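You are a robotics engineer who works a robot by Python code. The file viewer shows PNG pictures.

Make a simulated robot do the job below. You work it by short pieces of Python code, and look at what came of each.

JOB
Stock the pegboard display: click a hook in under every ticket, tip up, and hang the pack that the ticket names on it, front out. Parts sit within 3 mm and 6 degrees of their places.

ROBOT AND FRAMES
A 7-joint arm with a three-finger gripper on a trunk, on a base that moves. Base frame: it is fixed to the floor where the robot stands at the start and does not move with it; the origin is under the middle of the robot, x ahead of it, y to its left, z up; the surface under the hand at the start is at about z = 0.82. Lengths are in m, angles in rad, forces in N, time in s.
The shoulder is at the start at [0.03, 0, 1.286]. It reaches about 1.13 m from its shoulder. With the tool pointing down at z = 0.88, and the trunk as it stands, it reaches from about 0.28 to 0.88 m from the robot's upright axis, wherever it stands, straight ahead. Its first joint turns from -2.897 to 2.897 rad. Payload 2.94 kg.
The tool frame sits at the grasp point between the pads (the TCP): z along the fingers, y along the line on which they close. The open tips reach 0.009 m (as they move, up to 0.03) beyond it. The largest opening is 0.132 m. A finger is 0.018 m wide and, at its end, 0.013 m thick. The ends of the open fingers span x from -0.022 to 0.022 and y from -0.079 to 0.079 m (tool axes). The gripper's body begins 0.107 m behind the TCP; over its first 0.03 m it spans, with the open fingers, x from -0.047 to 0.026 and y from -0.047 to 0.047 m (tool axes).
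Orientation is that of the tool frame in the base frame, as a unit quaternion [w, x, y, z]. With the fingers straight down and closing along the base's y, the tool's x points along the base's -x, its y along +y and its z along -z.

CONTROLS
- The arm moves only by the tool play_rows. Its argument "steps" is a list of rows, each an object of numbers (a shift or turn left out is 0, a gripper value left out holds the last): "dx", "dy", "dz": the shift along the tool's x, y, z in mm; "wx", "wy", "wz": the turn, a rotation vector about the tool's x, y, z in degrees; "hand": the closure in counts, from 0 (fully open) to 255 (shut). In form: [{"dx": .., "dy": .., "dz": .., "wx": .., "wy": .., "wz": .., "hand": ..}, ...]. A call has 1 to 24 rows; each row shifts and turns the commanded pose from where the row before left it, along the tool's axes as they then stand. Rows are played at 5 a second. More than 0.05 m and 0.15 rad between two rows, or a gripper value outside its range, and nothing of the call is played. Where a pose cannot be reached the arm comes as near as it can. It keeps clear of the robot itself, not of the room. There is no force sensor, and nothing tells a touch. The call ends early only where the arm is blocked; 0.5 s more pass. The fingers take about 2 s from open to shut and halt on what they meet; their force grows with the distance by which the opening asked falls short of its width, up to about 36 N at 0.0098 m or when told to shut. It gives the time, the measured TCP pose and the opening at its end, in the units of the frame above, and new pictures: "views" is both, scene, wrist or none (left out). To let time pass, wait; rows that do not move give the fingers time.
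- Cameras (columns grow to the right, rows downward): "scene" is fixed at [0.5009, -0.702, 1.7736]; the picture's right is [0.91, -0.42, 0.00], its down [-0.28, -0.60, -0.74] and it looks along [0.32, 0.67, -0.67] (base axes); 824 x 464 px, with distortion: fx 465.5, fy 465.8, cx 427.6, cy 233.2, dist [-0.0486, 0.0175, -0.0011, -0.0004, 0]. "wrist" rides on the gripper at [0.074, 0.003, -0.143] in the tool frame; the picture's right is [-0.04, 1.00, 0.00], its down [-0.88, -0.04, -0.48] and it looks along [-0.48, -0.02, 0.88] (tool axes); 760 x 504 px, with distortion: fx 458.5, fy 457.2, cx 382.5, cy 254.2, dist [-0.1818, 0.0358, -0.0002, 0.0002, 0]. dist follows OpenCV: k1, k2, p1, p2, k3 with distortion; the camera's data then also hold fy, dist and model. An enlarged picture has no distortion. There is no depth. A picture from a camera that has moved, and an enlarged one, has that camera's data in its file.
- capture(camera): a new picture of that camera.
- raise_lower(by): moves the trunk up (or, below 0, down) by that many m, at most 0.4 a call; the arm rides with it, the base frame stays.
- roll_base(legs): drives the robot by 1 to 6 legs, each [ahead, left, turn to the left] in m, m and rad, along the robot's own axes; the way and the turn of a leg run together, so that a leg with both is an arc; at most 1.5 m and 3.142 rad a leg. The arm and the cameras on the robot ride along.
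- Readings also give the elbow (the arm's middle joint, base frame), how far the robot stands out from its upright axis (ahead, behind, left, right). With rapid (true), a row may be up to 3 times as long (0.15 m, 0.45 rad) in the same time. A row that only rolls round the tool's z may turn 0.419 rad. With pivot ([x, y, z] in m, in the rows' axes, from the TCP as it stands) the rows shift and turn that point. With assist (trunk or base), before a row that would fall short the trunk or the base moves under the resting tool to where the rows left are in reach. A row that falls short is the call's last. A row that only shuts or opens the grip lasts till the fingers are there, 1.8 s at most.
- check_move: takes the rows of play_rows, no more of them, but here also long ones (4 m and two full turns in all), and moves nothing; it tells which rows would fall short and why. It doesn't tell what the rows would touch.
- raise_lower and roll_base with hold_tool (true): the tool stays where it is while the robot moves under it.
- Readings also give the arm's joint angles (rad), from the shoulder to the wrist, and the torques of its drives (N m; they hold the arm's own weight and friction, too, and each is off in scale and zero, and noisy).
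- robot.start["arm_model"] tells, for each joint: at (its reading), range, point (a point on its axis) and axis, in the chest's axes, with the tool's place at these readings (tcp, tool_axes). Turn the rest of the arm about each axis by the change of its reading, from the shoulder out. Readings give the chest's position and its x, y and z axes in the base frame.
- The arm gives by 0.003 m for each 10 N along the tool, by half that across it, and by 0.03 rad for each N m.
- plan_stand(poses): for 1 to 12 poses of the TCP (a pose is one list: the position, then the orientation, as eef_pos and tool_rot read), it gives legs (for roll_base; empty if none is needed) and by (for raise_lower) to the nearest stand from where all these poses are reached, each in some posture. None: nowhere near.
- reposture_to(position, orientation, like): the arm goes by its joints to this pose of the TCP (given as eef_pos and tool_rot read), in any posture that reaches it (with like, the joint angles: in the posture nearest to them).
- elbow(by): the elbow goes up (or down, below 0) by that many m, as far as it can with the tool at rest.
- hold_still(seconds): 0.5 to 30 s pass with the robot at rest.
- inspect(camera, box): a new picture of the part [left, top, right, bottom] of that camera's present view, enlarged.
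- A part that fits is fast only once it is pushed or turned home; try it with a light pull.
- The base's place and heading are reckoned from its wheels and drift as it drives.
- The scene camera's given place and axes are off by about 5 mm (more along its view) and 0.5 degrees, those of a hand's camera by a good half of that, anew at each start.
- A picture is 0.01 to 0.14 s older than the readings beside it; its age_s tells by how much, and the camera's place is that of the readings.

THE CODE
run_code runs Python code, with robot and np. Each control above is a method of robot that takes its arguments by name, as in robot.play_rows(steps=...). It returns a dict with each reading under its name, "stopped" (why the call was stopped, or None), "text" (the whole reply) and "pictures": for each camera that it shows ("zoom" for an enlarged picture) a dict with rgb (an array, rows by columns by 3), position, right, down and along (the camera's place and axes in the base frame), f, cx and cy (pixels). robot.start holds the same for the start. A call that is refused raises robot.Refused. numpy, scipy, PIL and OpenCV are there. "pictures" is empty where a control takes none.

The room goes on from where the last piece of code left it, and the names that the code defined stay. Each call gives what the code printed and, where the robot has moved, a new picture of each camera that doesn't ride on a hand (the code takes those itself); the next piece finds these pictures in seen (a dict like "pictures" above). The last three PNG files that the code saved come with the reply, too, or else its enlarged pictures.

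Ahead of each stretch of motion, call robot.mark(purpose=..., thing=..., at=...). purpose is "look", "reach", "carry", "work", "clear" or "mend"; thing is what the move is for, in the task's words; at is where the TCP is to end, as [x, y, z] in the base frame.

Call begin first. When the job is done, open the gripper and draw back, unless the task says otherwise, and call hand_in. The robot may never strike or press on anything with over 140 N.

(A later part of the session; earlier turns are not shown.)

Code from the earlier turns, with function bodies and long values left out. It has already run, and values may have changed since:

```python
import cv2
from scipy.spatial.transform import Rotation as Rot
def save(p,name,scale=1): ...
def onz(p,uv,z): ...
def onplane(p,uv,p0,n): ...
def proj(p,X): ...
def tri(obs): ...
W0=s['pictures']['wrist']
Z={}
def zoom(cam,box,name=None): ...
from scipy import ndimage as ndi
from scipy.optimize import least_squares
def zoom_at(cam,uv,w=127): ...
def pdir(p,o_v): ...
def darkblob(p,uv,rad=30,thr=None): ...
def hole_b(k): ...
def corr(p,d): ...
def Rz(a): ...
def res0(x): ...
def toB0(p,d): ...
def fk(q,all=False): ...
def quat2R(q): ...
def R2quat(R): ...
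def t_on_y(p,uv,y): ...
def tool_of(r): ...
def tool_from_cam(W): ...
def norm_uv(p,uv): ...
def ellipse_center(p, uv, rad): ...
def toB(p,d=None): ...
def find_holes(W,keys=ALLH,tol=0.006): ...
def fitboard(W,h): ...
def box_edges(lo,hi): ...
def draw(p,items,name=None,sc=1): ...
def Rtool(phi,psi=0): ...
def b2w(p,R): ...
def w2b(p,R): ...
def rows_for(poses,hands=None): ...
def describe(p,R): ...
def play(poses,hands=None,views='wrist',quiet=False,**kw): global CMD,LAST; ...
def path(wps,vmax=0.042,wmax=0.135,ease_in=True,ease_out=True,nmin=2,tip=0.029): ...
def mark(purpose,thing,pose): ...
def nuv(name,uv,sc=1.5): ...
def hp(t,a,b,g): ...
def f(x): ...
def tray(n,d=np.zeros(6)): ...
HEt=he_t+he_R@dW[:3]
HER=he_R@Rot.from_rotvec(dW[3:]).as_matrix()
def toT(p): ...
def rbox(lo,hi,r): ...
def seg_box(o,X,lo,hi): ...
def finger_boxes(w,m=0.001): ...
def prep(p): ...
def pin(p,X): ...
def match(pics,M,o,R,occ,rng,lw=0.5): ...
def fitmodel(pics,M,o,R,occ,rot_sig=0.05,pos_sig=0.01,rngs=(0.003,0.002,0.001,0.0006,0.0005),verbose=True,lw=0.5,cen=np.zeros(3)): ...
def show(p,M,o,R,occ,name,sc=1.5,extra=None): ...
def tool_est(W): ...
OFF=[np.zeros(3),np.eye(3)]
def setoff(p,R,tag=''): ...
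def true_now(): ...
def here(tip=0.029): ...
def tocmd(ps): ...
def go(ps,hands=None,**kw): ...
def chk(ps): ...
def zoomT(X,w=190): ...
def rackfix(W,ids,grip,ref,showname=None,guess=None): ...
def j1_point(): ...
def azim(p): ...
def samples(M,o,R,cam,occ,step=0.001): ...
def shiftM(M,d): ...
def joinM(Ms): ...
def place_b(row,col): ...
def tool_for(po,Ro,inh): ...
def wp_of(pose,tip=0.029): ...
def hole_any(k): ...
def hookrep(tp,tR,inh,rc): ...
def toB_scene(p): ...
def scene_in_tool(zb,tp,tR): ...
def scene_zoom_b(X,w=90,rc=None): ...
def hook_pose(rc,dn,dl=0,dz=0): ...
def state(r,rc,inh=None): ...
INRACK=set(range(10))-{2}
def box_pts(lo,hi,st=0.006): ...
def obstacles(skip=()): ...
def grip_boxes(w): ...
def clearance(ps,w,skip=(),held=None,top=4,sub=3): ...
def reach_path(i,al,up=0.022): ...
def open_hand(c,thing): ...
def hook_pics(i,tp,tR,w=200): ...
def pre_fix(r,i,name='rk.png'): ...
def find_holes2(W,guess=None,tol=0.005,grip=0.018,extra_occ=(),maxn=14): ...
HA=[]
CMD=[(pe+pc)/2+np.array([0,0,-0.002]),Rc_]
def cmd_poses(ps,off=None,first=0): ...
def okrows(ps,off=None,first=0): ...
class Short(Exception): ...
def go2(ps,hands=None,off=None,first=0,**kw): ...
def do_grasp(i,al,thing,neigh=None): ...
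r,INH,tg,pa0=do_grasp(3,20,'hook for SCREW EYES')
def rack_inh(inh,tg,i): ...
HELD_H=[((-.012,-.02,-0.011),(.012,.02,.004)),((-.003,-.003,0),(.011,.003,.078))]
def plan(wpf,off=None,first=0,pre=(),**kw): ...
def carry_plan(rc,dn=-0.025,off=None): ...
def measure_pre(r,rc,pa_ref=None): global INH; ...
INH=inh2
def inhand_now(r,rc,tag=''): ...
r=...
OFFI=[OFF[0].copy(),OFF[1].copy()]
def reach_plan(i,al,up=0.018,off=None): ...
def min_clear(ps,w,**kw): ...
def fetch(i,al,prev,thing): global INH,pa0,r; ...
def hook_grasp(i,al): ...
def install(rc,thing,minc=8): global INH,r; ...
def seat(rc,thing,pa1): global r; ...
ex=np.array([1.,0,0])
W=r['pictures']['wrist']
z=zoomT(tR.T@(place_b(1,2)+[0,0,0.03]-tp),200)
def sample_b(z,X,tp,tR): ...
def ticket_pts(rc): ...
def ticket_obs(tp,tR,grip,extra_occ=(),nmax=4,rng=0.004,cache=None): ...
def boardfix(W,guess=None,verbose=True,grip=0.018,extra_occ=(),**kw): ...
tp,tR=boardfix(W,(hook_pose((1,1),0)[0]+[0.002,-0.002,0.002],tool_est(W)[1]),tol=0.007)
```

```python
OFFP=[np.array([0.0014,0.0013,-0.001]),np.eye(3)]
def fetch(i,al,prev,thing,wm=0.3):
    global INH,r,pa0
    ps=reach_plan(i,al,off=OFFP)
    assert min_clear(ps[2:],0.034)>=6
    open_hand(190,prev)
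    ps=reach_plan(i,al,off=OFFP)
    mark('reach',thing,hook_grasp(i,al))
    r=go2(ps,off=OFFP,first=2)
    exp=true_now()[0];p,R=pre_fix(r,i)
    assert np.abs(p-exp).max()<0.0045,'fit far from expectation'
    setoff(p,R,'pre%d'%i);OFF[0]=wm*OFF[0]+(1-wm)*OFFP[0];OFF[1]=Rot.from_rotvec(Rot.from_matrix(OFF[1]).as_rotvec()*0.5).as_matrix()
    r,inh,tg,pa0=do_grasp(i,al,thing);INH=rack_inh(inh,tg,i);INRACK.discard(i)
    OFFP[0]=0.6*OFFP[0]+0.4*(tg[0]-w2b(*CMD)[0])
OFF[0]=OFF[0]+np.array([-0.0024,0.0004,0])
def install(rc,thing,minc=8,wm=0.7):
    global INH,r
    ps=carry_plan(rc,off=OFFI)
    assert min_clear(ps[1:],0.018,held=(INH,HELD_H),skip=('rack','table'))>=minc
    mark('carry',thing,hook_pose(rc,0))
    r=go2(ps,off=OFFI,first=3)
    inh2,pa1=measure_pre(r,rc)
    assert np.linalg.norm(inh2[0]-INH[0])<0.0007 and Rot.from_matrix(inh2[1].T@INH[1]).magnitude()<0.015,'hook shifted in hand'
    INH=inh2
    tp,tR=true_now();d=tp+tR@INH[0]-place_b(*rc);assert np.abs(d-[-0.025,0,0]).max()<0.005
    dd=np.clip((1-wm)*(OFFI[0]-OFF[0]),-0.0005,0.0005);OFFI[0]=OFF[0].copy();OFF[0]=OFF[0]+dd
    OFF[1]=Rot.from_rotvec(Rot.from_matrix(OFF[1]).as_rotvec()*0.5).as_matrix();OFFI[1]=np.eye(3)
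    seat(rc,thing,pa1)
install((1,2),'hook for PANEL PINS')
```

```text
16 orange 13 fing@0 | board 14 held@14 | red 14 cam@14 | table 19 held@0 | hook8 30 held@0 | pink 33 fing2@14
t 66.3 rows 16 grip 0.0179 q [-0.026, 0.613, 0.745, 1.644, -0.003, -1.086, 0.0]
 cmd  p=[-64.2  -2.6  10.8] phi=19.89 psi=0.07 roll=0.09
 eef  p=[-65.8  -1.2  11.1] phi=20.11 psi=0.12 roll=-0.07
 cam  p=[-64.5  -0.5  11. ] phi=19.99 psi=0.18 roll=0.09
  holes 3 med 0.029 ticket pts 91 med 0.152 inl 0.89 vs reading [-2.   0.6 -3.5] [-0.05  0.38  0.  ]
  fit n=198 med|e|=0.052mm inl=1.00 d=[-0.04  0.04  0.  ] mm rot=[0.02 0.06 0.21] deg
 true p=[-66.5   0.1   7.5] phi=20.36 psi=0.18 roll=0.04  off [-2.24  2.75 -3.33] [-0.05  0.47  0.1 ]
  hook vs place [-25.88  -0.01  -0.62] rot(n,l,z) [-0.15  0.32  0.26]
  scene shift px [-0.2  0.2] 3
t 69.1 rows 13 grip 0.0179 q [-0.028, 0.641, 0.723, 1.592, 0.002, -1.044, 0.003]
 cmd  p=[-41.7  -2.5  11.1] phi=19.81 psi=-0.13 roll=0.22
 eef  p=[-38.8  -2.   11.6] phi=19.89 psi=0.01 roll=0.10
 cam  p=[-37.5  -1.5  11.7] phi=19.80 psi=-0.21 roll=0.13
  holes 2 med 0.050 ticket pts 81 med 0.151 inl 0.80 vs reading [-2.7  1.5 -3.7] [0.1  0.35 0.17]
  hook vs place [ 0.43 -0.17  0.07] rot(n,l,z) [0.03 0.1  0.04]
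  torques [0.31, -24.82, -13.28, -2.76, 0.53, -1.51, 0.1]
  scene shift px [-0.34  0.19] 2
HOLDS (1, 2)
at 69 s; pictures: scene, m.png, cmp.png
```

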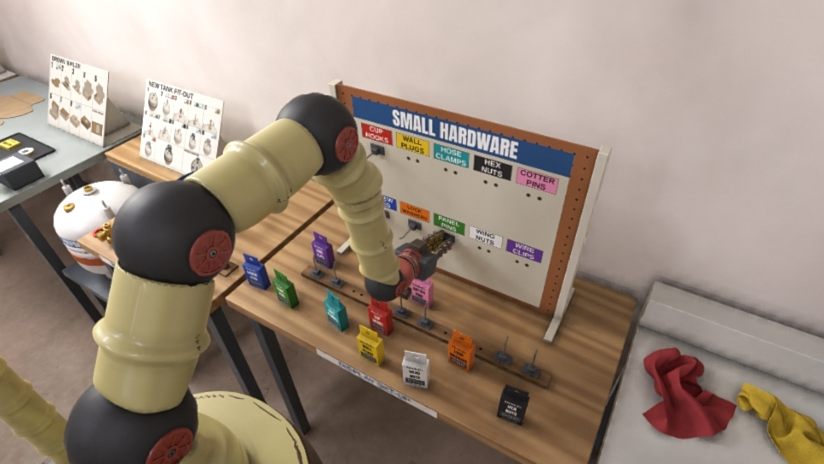

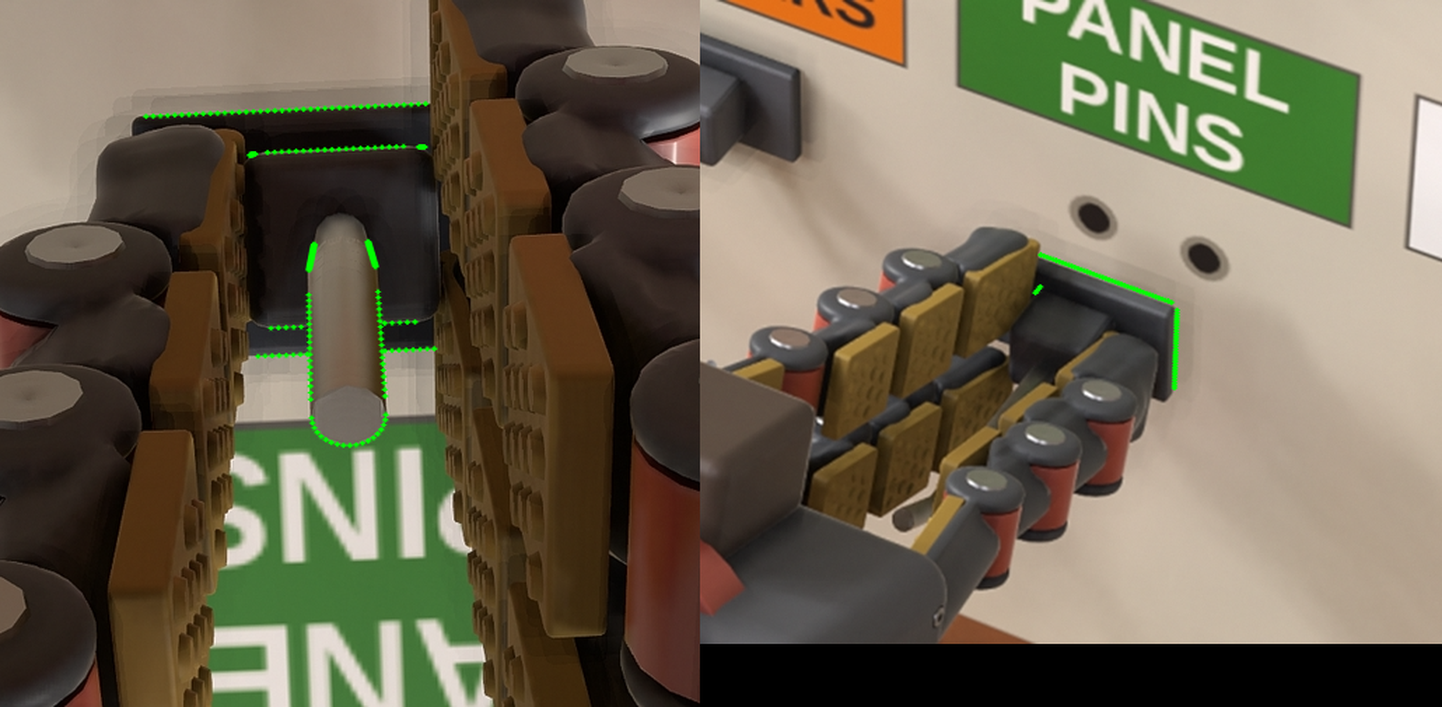

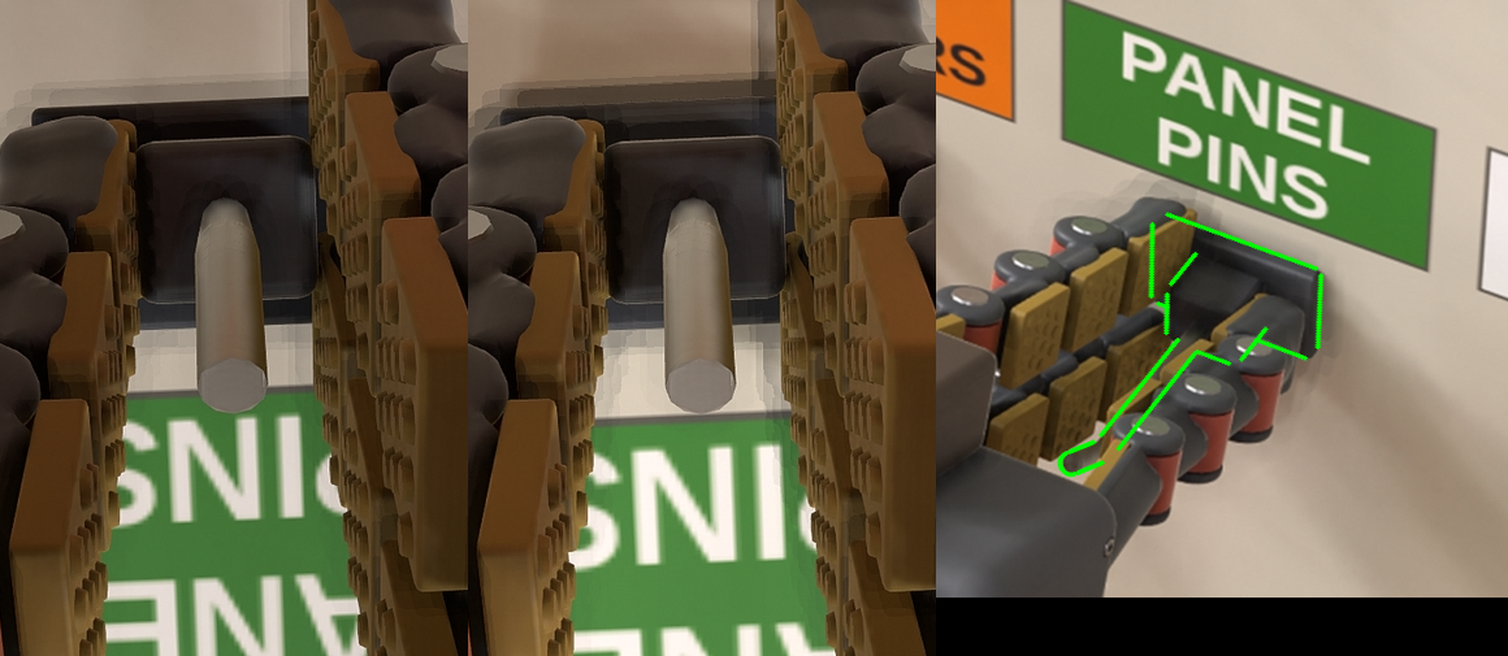

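```python
def boardfix(W,guess=None,verbose=True,grip=0.018,extra_occ=(),**kw):
    tp,tR=tool_est(W);g=(tp,tR) if guess is None else guess;h=find_holes2(W,g,grip=grip,extra_occ=extra_occ,maxn=10,**kw)
    def pose(x): return g[0]+x[:3],Rot.from_rotvec(x[3:]).as_matrix()@tR
    def resid(x,tk):
        p,R=pose(x);rh=[]
        for k,n in h.items():
            c=(R.T@(hole_any(k)-p)-HEt)@HER;rh+=list((n-c[:2]/c[2])*c[2])
        rt=np.zeros(0)
        if tk:
            X,N,V=[np.array(a) for a in zip(*tk)];o=p+R@HEt;V=V@R.T;Y=o+V*(-o[0]/V[:,:1]);rt=((Y-X)*N).sum(1)
        return np.array(rh),rt
    def f(x,tk,s_):
        rh,rt=resid(x,tk);e=rh/s_;e2=rt/max(s_*1.5,0.00025)
        return np.r_[np.sign(e)*np.sqrt(4*np.log1p(e*e/4)),0.4*np.sign(e2)*np.sqrt(2*np.log1p(e2*e2/2)),x[:3]/0.005,x[3:]/0.001]
    x=np.zeros(6);cache={}
    if len(h)>=2: x=least_squares(f,x,args=([],0.0005),x_scale=0.001).x
    for rng,s_ in((0.005,0.0006),(0.0025,0.0002),(0.002,0.00007)):
        tk=ticket_obs(*pose(x),grip,extra_occ,rng=rng,cache=cache);x=least_squares(f,x,args=(tk,s_),x_scale=0.001).x
    rh,rt=resid(x,tk);p,R=pose(x);md=lambda v:np.median(np.abs(v))*1000 if len(v) else -1
    if verbose: print('  holes',len(h),'med %.3f'%md(rh),'ticket pts',len(rt),'med %.3f'%md(rt),'inl %.2f'%(np.mean(np.abs(rt)<0.0005) if len(rt) else 0),'vs reading',np.round((p-tp)*1000,1),np.round(np.degrees(x[3:]),2))
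    assert len(h)*4+len(rt)>=20,'too few landmarks'
    return p,R
W=r['pictures']['wrist'];tp,tR=boardfix(W,(hook_pose((1,2),0)[0],tool_est(W)[1]),tol=0.007);hookrep(tp,tR,INH,(1,2))
fetch(8,20,'hook for PANEL PINS','hook for WING NUTS')
```

```text
holes 2 med 0.021 ticket pts 81 med 0.261 inl 1.00 vs reading [-2.8  1.8 -4. ] [0.07 0.01 0.03]
  hook vs place [ 0.37 -0.03 -0.04] rot(n,l,z) [ 0.   -0.23 -0.1 ]
16 inst12 10 fing@0 | hook8 11 fing@15 | post 12 j6@15 | red 19 cam@0 | board 20 fing@0 | rack 21 fing@15
16 inst12 10 fing@0 | hook8 11 fing@15 | post 12 j6@15 | red 19 cam@0 | board 20 fing@0 | rack 21 fing@15
t 74.7 rows 16 grip 0.0338 q [0.312, 1.033, 0.244, 1.133, -0.129, 1.058, -0.257]
 cmd  p=[-176.5 -246.3  -77.3] phi=110.00 psi=0.00 roll=0.00
 eef  p=[-176.5 -245.5  -76.6] phi=110.00 psi=0.16 roll=-0.13
 cam  p=[-175.8 -243.8  -77.3] phi=109.83 psi=0.04 roll=-0.12
  fit n=508 med|e|=0.042mm inl=1.00 d=[ 0.16 -0.97  0.7 ] mm rot=[-0.07 -0.06 -0.01] deg
  vs reading [ 0.6 -0.3 -1.7] vs expected [-0.1  0.9 -0.7]
 true p=[-175.2 -244.1  -79. ] phi=109.88 psi=0.05 roll=-0.05  off [ 1.3   2.2  -1.71] [-0.05 -0.12  0.05]
t 76.9 rows 5 grip 0.0179 q [0.316, 1.065, 0.246, 1.11, -0.129, 1.051, -0.258]
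 cmd  p=[-176.4 -246.6  -95.1] phi=110.06 psi=-0.02 roll=0.03
 eef  p=[-177.4 -248.4  -95.8] phi=110.03 psi=0.12 roll=0.12
 cam  p=[-176.5 -246.2  -94.3] phi=110.05 psi=0.01 roll=0.11
  fit n=286 med|e|=0.036mm inl=1.00 d=[ 1.26  0.43 -0.35] mm rot=[-0.08 -0.09 -0.03] deg
  true p=[-176.2 -245.5  -96. ] phi=110.14 psi=0.03 roll=0.19 vs expected [-1.19 -0.48  0.33]
  fit n=198 med|e|=0.053mm inl=0.97 d=[-0.02 -0.59  0.68] mm rot=[ 0.23 -0.02  0.17] deg
  hook vs rack [-0.02 -0.59  0.68] [ 0.23 -0.02  0.17] in tool [-5.65 -0.24 40.87]
at 77 s; pictures: scene, rk.png, a1.png
```

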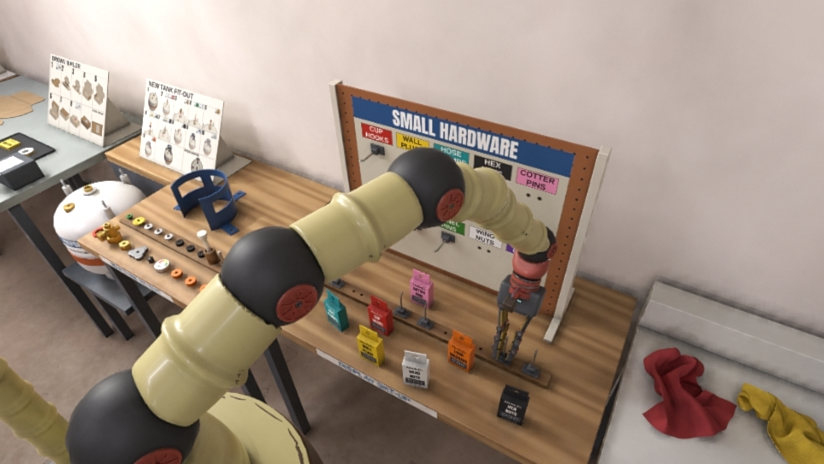

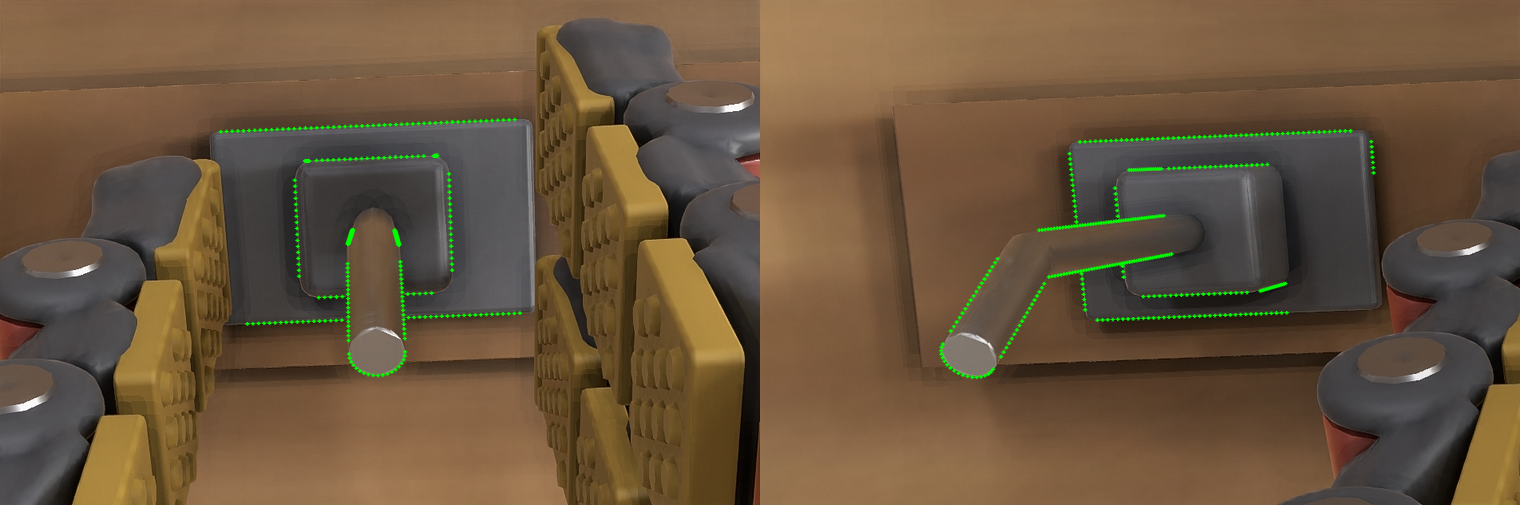

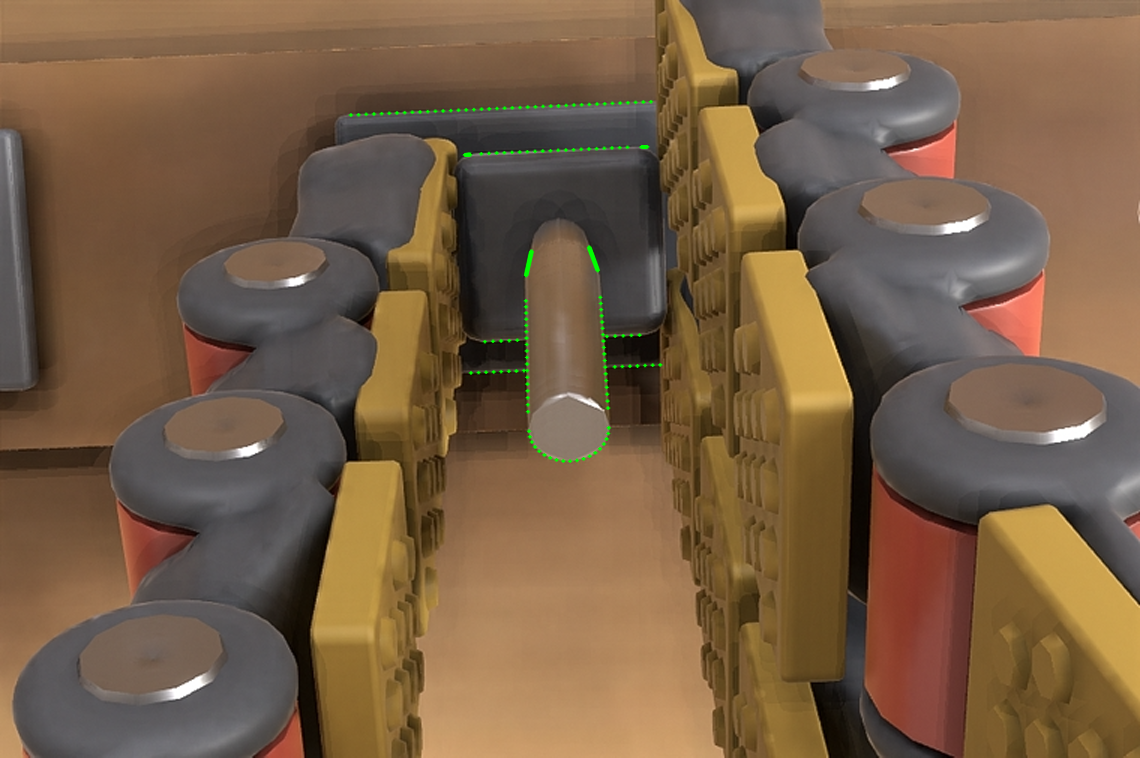

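```python
zz=toB_scene(zoom('scene',[480,205,620,315]));tp,tR=true_now()
wc=tp-tR[:,2]*0.268
im=draw(zz,[(box_edges(*grip_boxes(0.018)[k]),tp,tR) for k in('j6','wrist','body','side','cam')]+[(box_edges((-.015,-.334,-.149),(0,-.31,.38)),np.zeros(3),np.eye(3))],None,1.5)
u,d_=pin(zz,wc[None]);cv2.circle(im,tuple(int(v) for v in u[0]*1.5),int(0.04*zz['f']/d_[0]*1.5),(255,0,0),1)
save(im,'z.png');print(wc)
```

```text
[-0.0834 -0.245   0.1555]
at 77 s; pictures: z.png
```

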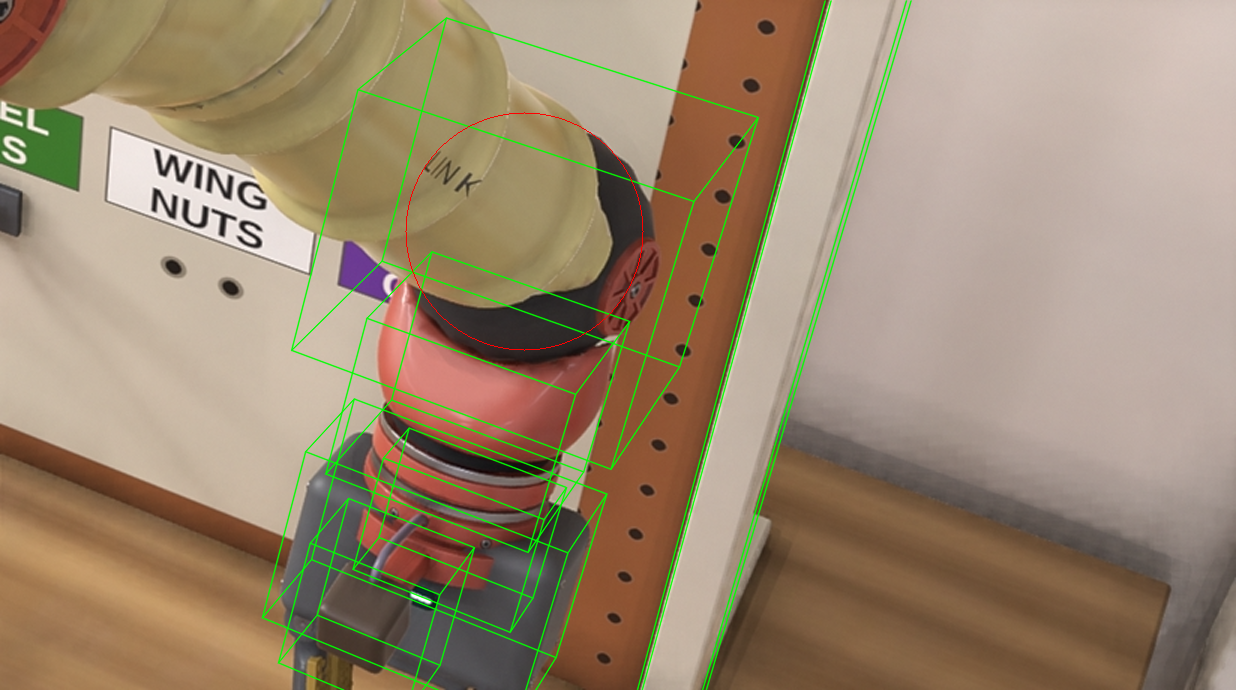

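```python
_gb=grip_boxes
def grip_boxes(w):
    d=_gb(w);d['j6']=((-.04,-.048,-.308),(.04,.048,-.228));return d
install((1,3),'hook for WING NUTS')
```

```text
17 board 14 held@15 | orange 15 cam@15 | table 19 held@0 | post 24 j6@0 | hook9 30 held@0 | white 54 cam@14
t 82.8 rows 17 grip 0.0179 q [0.194, 0.48, 0.99, 1.436, -0.25, -0.997, 0.066]
 cmd  p=[ -63.8 -104.1   12.1] phi=20.16 psi=-0.04 roll=0.14
 eef  p=[ -63.4 -103.2   12. ] phi=20.10 psi=0.08 roll=0.26
 cam  p=[ -63.5 -101.5   12.3] phi=20.03 psi=0.13 roll=0.19
  holes 10 med 0.019 ticket pts 66 med 0.163 inl 1.00 vs reading [-2.2 -0.3 -3.8] [0.07 0.01 0.02]
  fit n=198 med|e|=0.051mm inl=1.00 d=[-0.02 -0.02  0.08] mm rot=[-0.06  0.02  0.03] deg
 true p=[ -65.7 -101.8    8.6] phi=20.04 psi=0.15 roll=0.26  off [-1.96  2.32 -3.54] [ 0.11 -0.12  0.19]
  hook vs place [-24.78  -0.31  -0.15] rot(n,l,z) [ 0.09 -0.1   0.13]
  scene shift px [-0.23  0.32] 3
t 85.6 rows 13 grip 0.0179 q [0.182, 0.515, 0.962, 1.388, -0.244, -0.955, 0.073]
 cmd  p=[ -41.9 -103.8   12.3] phi=20.20 psi=-0.08 roll=0.11
 eef  p=[ -38.5 -103.1   12.9] phi=20.12 psi=0.17 roll=0.20
 cam  p=[ -37.9 -102.8   14.1] phi=20.00 psi=0.11 roll=0.21
  holes 5 med 0.015 ticket pts 61 med 0.152 inl 1.00 vs reading [-2.5  1.2 -5.5] [0.01 0.02 0.05]
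  hook vs place [ 0.52 -0.07 -0.06] rot(n,l,z) [ 0.05 -0.12  0.14]
  torques [1.28, -24.84, -16.03, -7.27, 0.44, -1.77, 0.04]
  scene shift px [-0.3  -0.23] 1
HOLDS (1, 3)
at 86 s; pictures: scene, m.png, cmp.png
```

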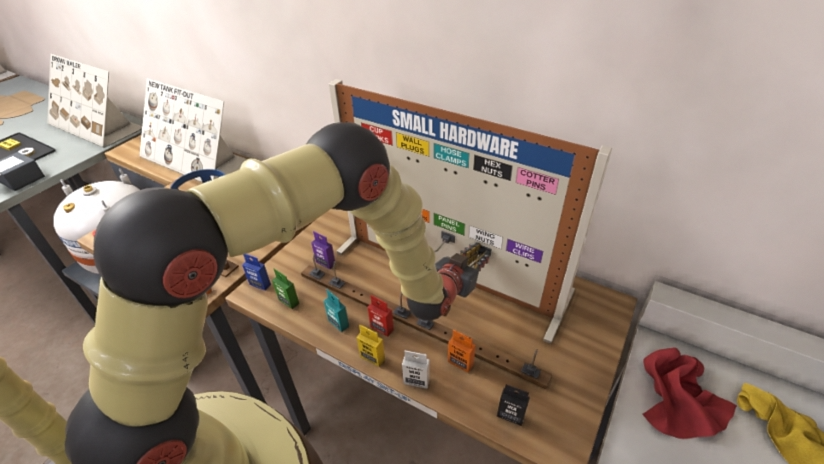

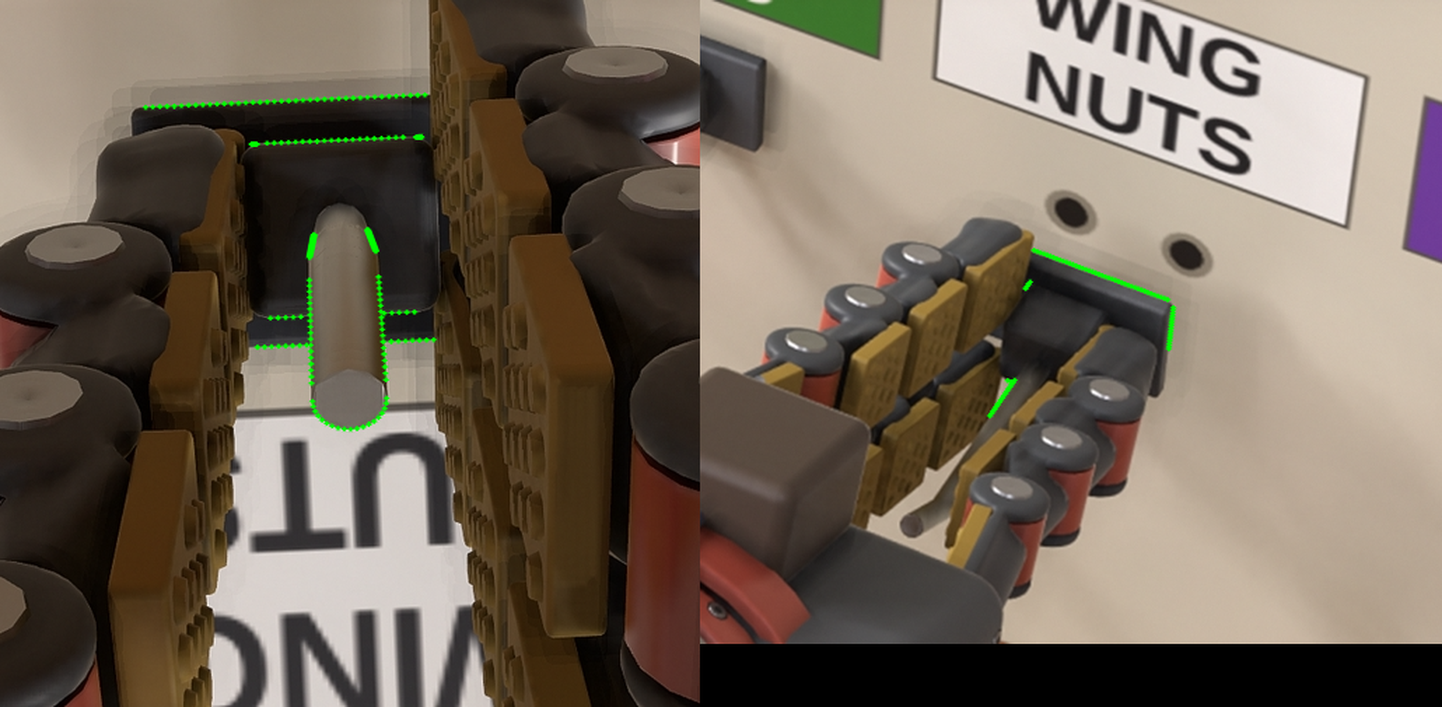

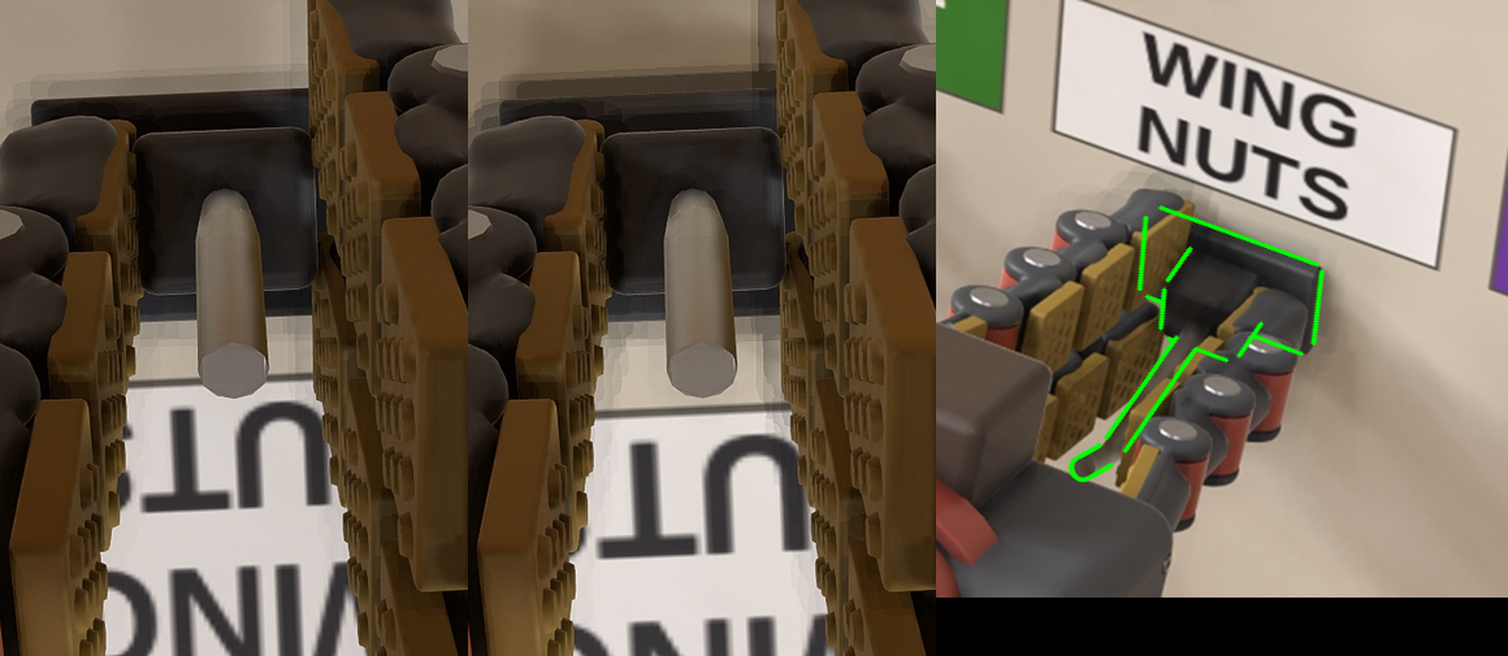

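```python
fetch(9,20,'hook for WING NUTS','hook for WIRE CLIPS',wm=0.25)
```

```text
17 inst13 10 fing@0 | hook9 11 fing@16 | post 17 j6@16 | orange 19 cam@0 | board 20 fing@0 | rack 21 fing@16
17 inst13 10 fing@0 | hook9 11 fing@16 | post 17 j6@16 | orange 19 cam@0 | board 20 fing@0 | rack 21 fing@16
t 92.8 rows 17 grip 0.0337 q [0.398, 1.098, 0.222, 1.023, -0.157, 1.115, -0.333]
 cmd  p=[-176.  -316.2  -77.4] phi=110.00 psi=0.00 roll=0.00
 eef  p=[-175.1 -314.8  -78.3] phi=109.89 psi=0.17 roll=-0.17
 cam  p=[-173.8 -314.3  -77.5] phi=109.70 psi=0.17 roll=-0.12
  fit n=225 med|e|=0.045mm inl=1.00 d=[-1.19 -2.21  2.11] mm rot=[ 0.01 -0.2   0.03] deg
  vs reading [ 0.1  1.5 -3. ] vs expected [ 1.4  2.2 -2.2]
 true p=[-173.7 -312.8  -80.5] phi=109.90 psi=0.14 roll=-0.13  off [ 2.3   3.43 -3.11] [-0.13 -0.1   0.14]
t 95.0 rows 5 grip 0.018 q [0.4, 1.134, 0.218, 0.993, -0.155, 1.115, -0.335]
 cmd  p=[-176.3 -316.8  -94.8] phi=110.05 psi=-0.07 roll=0.07
 eef  p=[-174.2 -315.5  -94.1] phi=110.18 psi=0.13 roll=0.04
 cam  p=[-173.9 -314.3  -94. ] phi=110.14 psi=0.04 roll=0.11
  true p=[-175.1 -315.   -96.3] phi=110.00 psi=-0.00 roll=-0.00 vs expected [0. 0. 0.]
  fit n=153 med|e|=0.045mm inl=0.96 d=[-1.96 -0.29  0.74] mm rot=[-0.04 -0.27  0.17] deg
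  hook vs rack [-1.96 -0.29  0.74] [-0.04 -0.27  0.17] in tool [-2.47 -0.29 41.6 ]
at 95 s; pictures: scene, rk.png, a1.png
```

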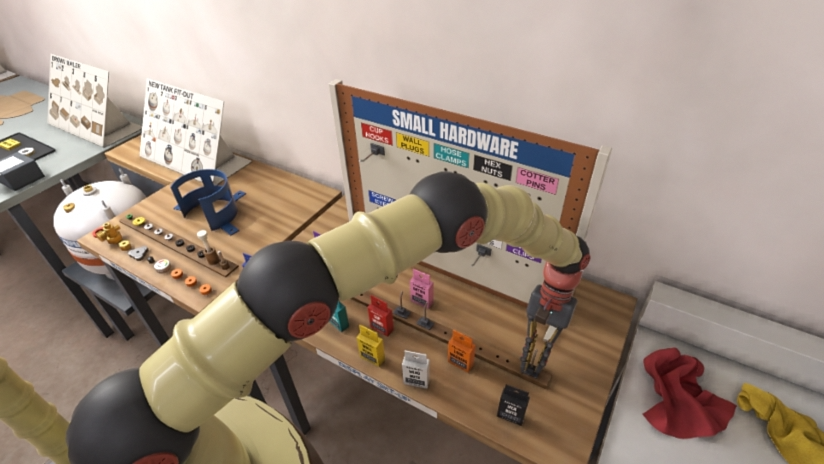

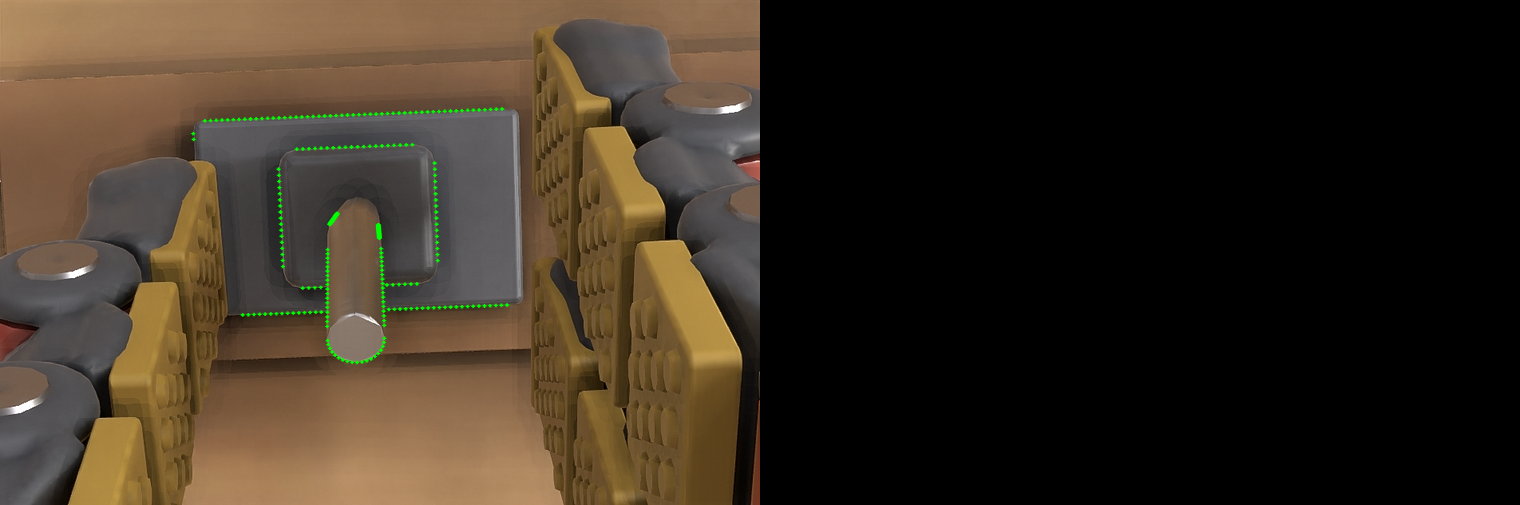

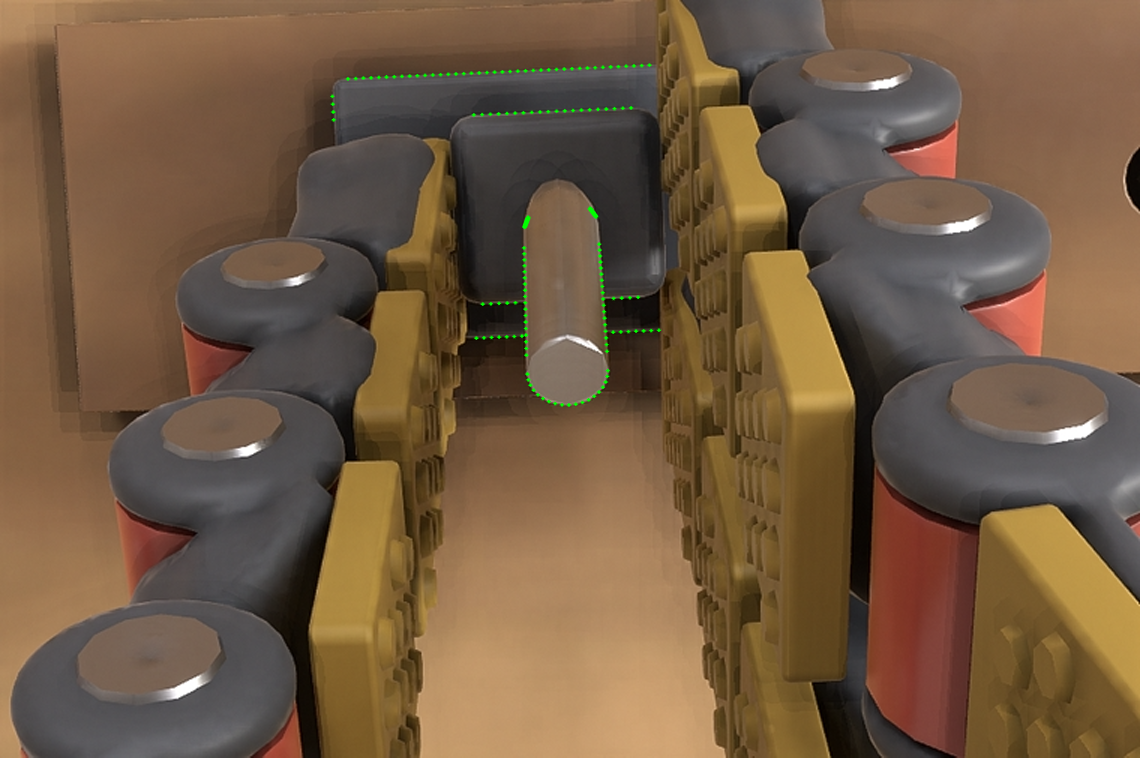

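```python
install((1,4),'hook for WIRE CLIPS')
```

```text
18 orange 10 cam@16 | board 14 held@16 | post 17 j6@0 | table 19 held@0 | inst13 62 held@16 | black 78 cam@16
t 100.6 rows 18 grip 0.018 q [0.391, 0.36, 1.264, 1.122, -0.527, -0.869, 0.211]
 cmd  p=[ -63.7 -205.3   15.6] phi=20.27 psi=0.04 roll=0.17
 eef  p=[ -64.6 -204.    15.9] phi=20.23 psi=0.28 roll=0.17
 cam  p=[ -64.4 -204.    15.7] phi=20.12 psi=0.13 roll=0.19
  holes 6 med 0.015 ticket pts 40 med 0.099 inl 1.00 vs reading [-1.7  1.9 -4. ] [ 0.03 -0.01  0.01]
  fit n=176 med|e|=0.097mm inl=0.77 d=[ 0.04 -0.17  0.08] mm rot=[-0.33  0.58  0.09] deg
 true p=[ -66.1 -202.    11.7] phi=20.11 psi=0.14 roll=0.22  off [-2.49  3.25 -3.93] [ 0.04 -0.16  0.1 ]
  hook vs place [-25.57   0.78  -0.35] rot(n,l,z) [-0.05  0.42 -0.22]
  scene shift px [0.14 0.35] 2
t 103.3 rows 13 grip 0.018 q [0.374, 0.41, 1.225, 1.073, -0.522, -0.84, 0.23]
 cmd  p=[ -41.3 -206.    15.6] phi=19.78 psi=0.32 roll=0.24
 eef  p=[ -39.6 -204.6   16.5] phi=20.04 psi=0.21 roll=0.44
 cam  p=[ -39.5 -204.1   15.7] phi=19.89 psi=0.16 roll=0.45
  holes 7 med 0.012 ticket pts 36 med 0.082 inl 1.00 vs reading [-0.6  1.  -3.9] [0.04 0.   0.01]
  hook vs place [ 0.47 -0.16 -0.07] rot(n,l,z) [ 0.23  0.2  -0.2 ]
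  torques [-0.25, -24.61, -16.11, -7.38, 0.3, -1.8, 0.09]
HOLDS (1, 4)
at 103 s; pictures: scene, m.png, cmp.png
```

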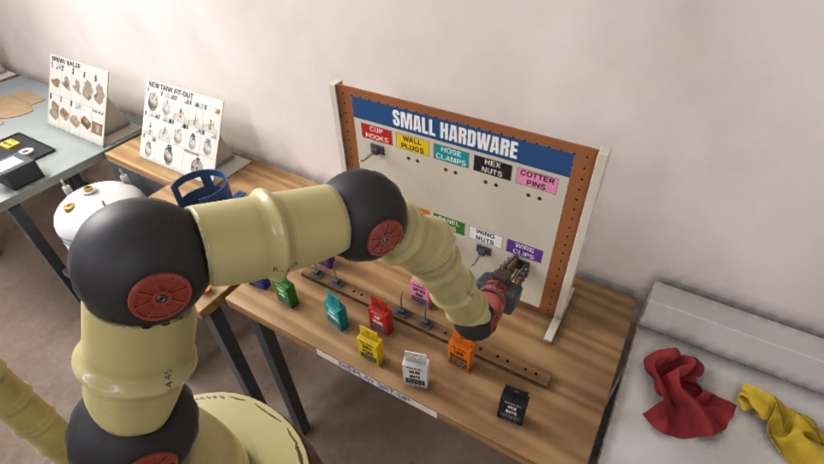

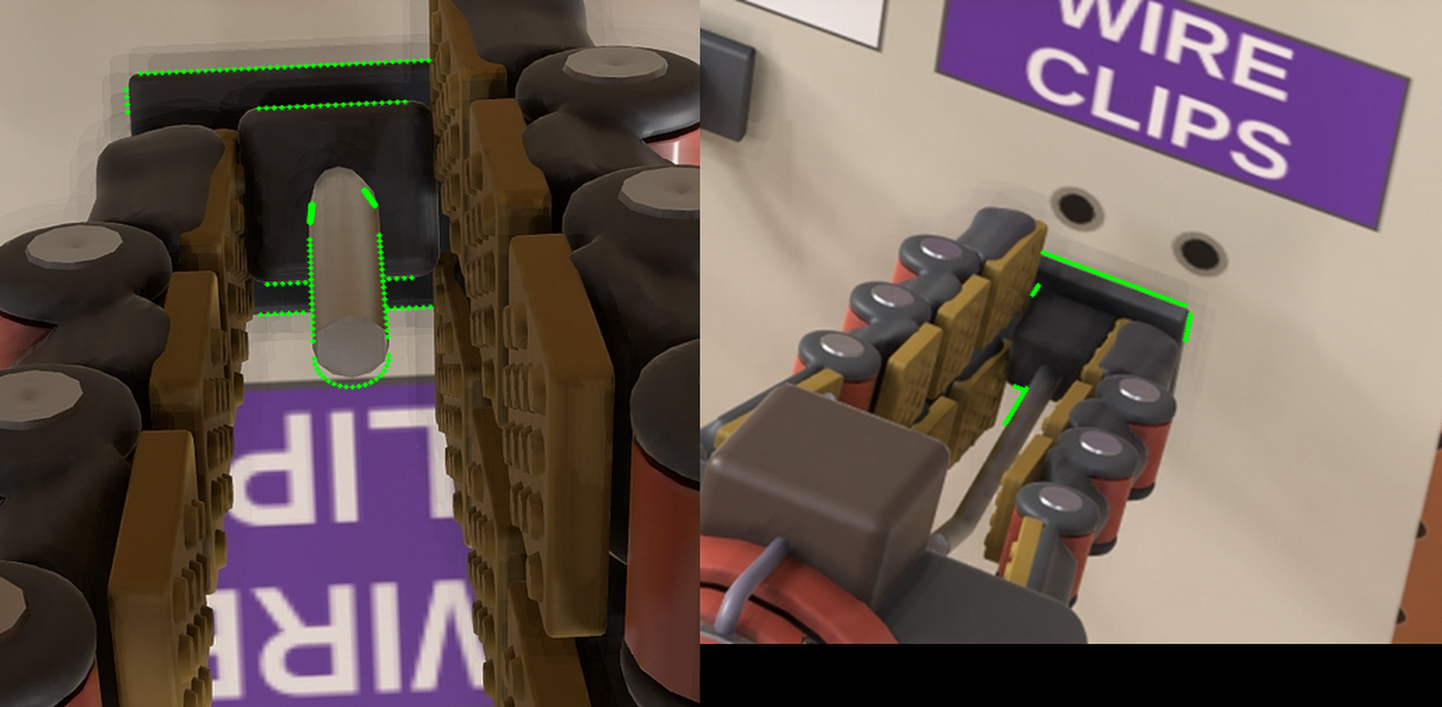

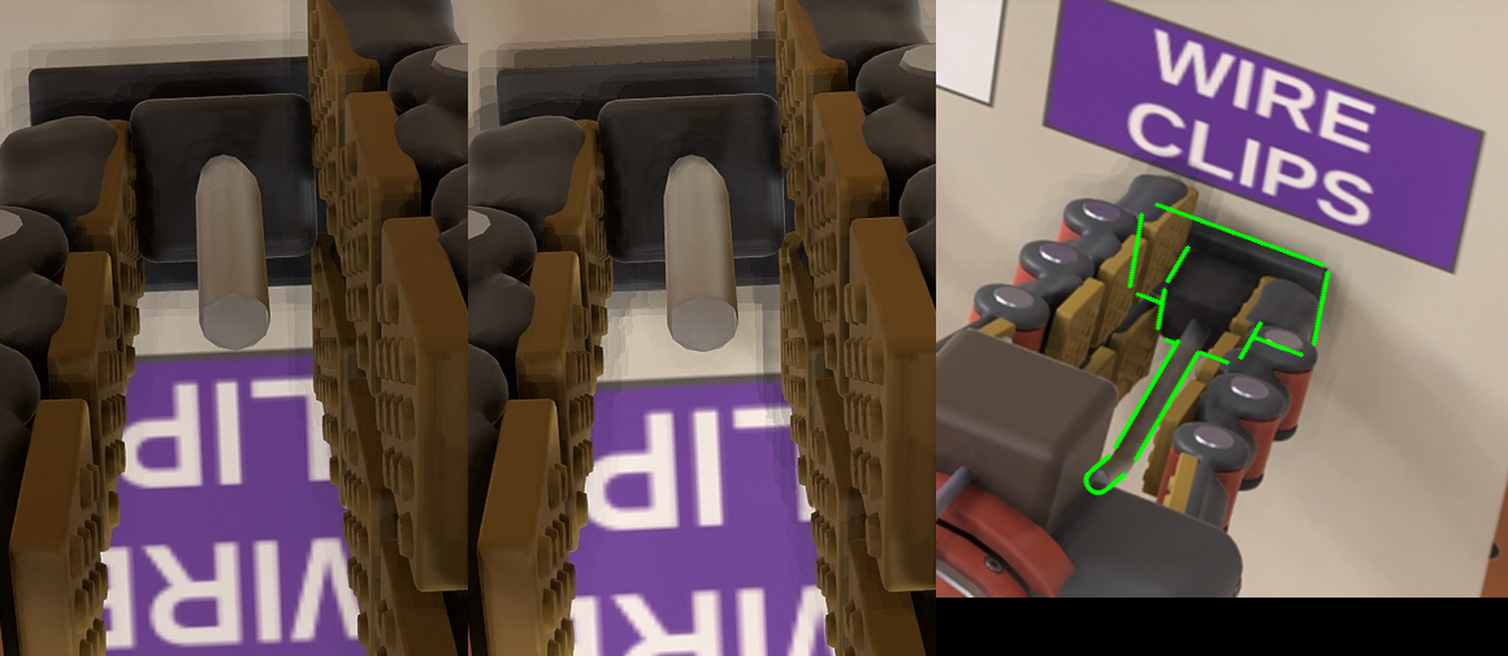

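```python
OFFP=[np.array([0.001,0.0014,-0.0012]),np.eye(3)]
fetch(5,0,'hook for WIRE CLIPS','hook for COTTER PINS',wm=0.6)
```

```text
14 hook5 10 thumb@13 | inst14 10 thumb@0 | orange 16 cam@0 | board 21 fing@0 | rack 24 thumb@13 | hook4 28 fing@13
14 hook5 10 thumb@13 | inst14 10 thumb@0 | orange 16 cam@0 | board 21 fing@0 | rack 24 thumb@13 | hook4 28 fing@13
t 108.5 rows 14 grip 0.0339 q [0.03, 0.447, 0.946, 1.175, -0.005, 0.567, -0.052]
 cmd  p=[-186.   -36.4  -79.6] phi=90.00 psi=0.00 roll=0.00
 eef  p=[-187.1  -35.6  -77. ] phi=89.82 psi=0.05 roll=-0.18
 cam  p=[-186.2  -37.2  -76.9] phi=89.79 psi=-0.09 roll=-0.19
  fit n=373 med|e|=0.053mm inl=0.97 d=[ 2.23 -0.18 -1.31] mm rot=[ 0.06 -0.09 -0.12] deg
  vs reading [-0.9  2.4 -2.6] vs expected [-2.1  0.2  1.3]
 true p=[-187.1  -34.8  -79.5] phi=89.89 psi=0.02 roll=-0.25  off [-1.13  1.63  0.11] [-0.25 -0.11  0.03]
t 110.4 rows 5 grip 0.0181 q [0.031, 0.496, 0.942, 1.143, 0.005, 0.56, -0.063]
 cmd  p=[-184.7  -36.5  -98.4] phi=90.06 psi=-0.01 roll=0.12
 eef  p=[-184.3  -35.6  -97.4] phi=90.33 psi=0.05 roll=0.10
 cam  p=[-184.1  -34.9  -97.2] phi=90.21 psi=-0.01 roll=0.11
  fit n=212 med|e|=0.054mm inl=0.92 d=[-0.02 -0.14 -0.54] mm rot=[0.02 0.07 0.04] deg
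  true p=[-185.   -34.8  -98.3] phi=90.14 psi=-0.05 roll=0.09 vs expected [-0.02  0.15  0.54]
  fit n=135 med|e|=0.006mm inl=1.00 d=[-0.13 -0.07  0.31] mm rot=[ 0.06 -0.27  0.2 ] deg
  hook vs rack [-0.13 -0.07  0.31] [ 0.06 -0.27  0.2 ] in tool [ 0.02 -0.29 38.43]
at 110 s; pictures: scene, rk.png, a1.png
```

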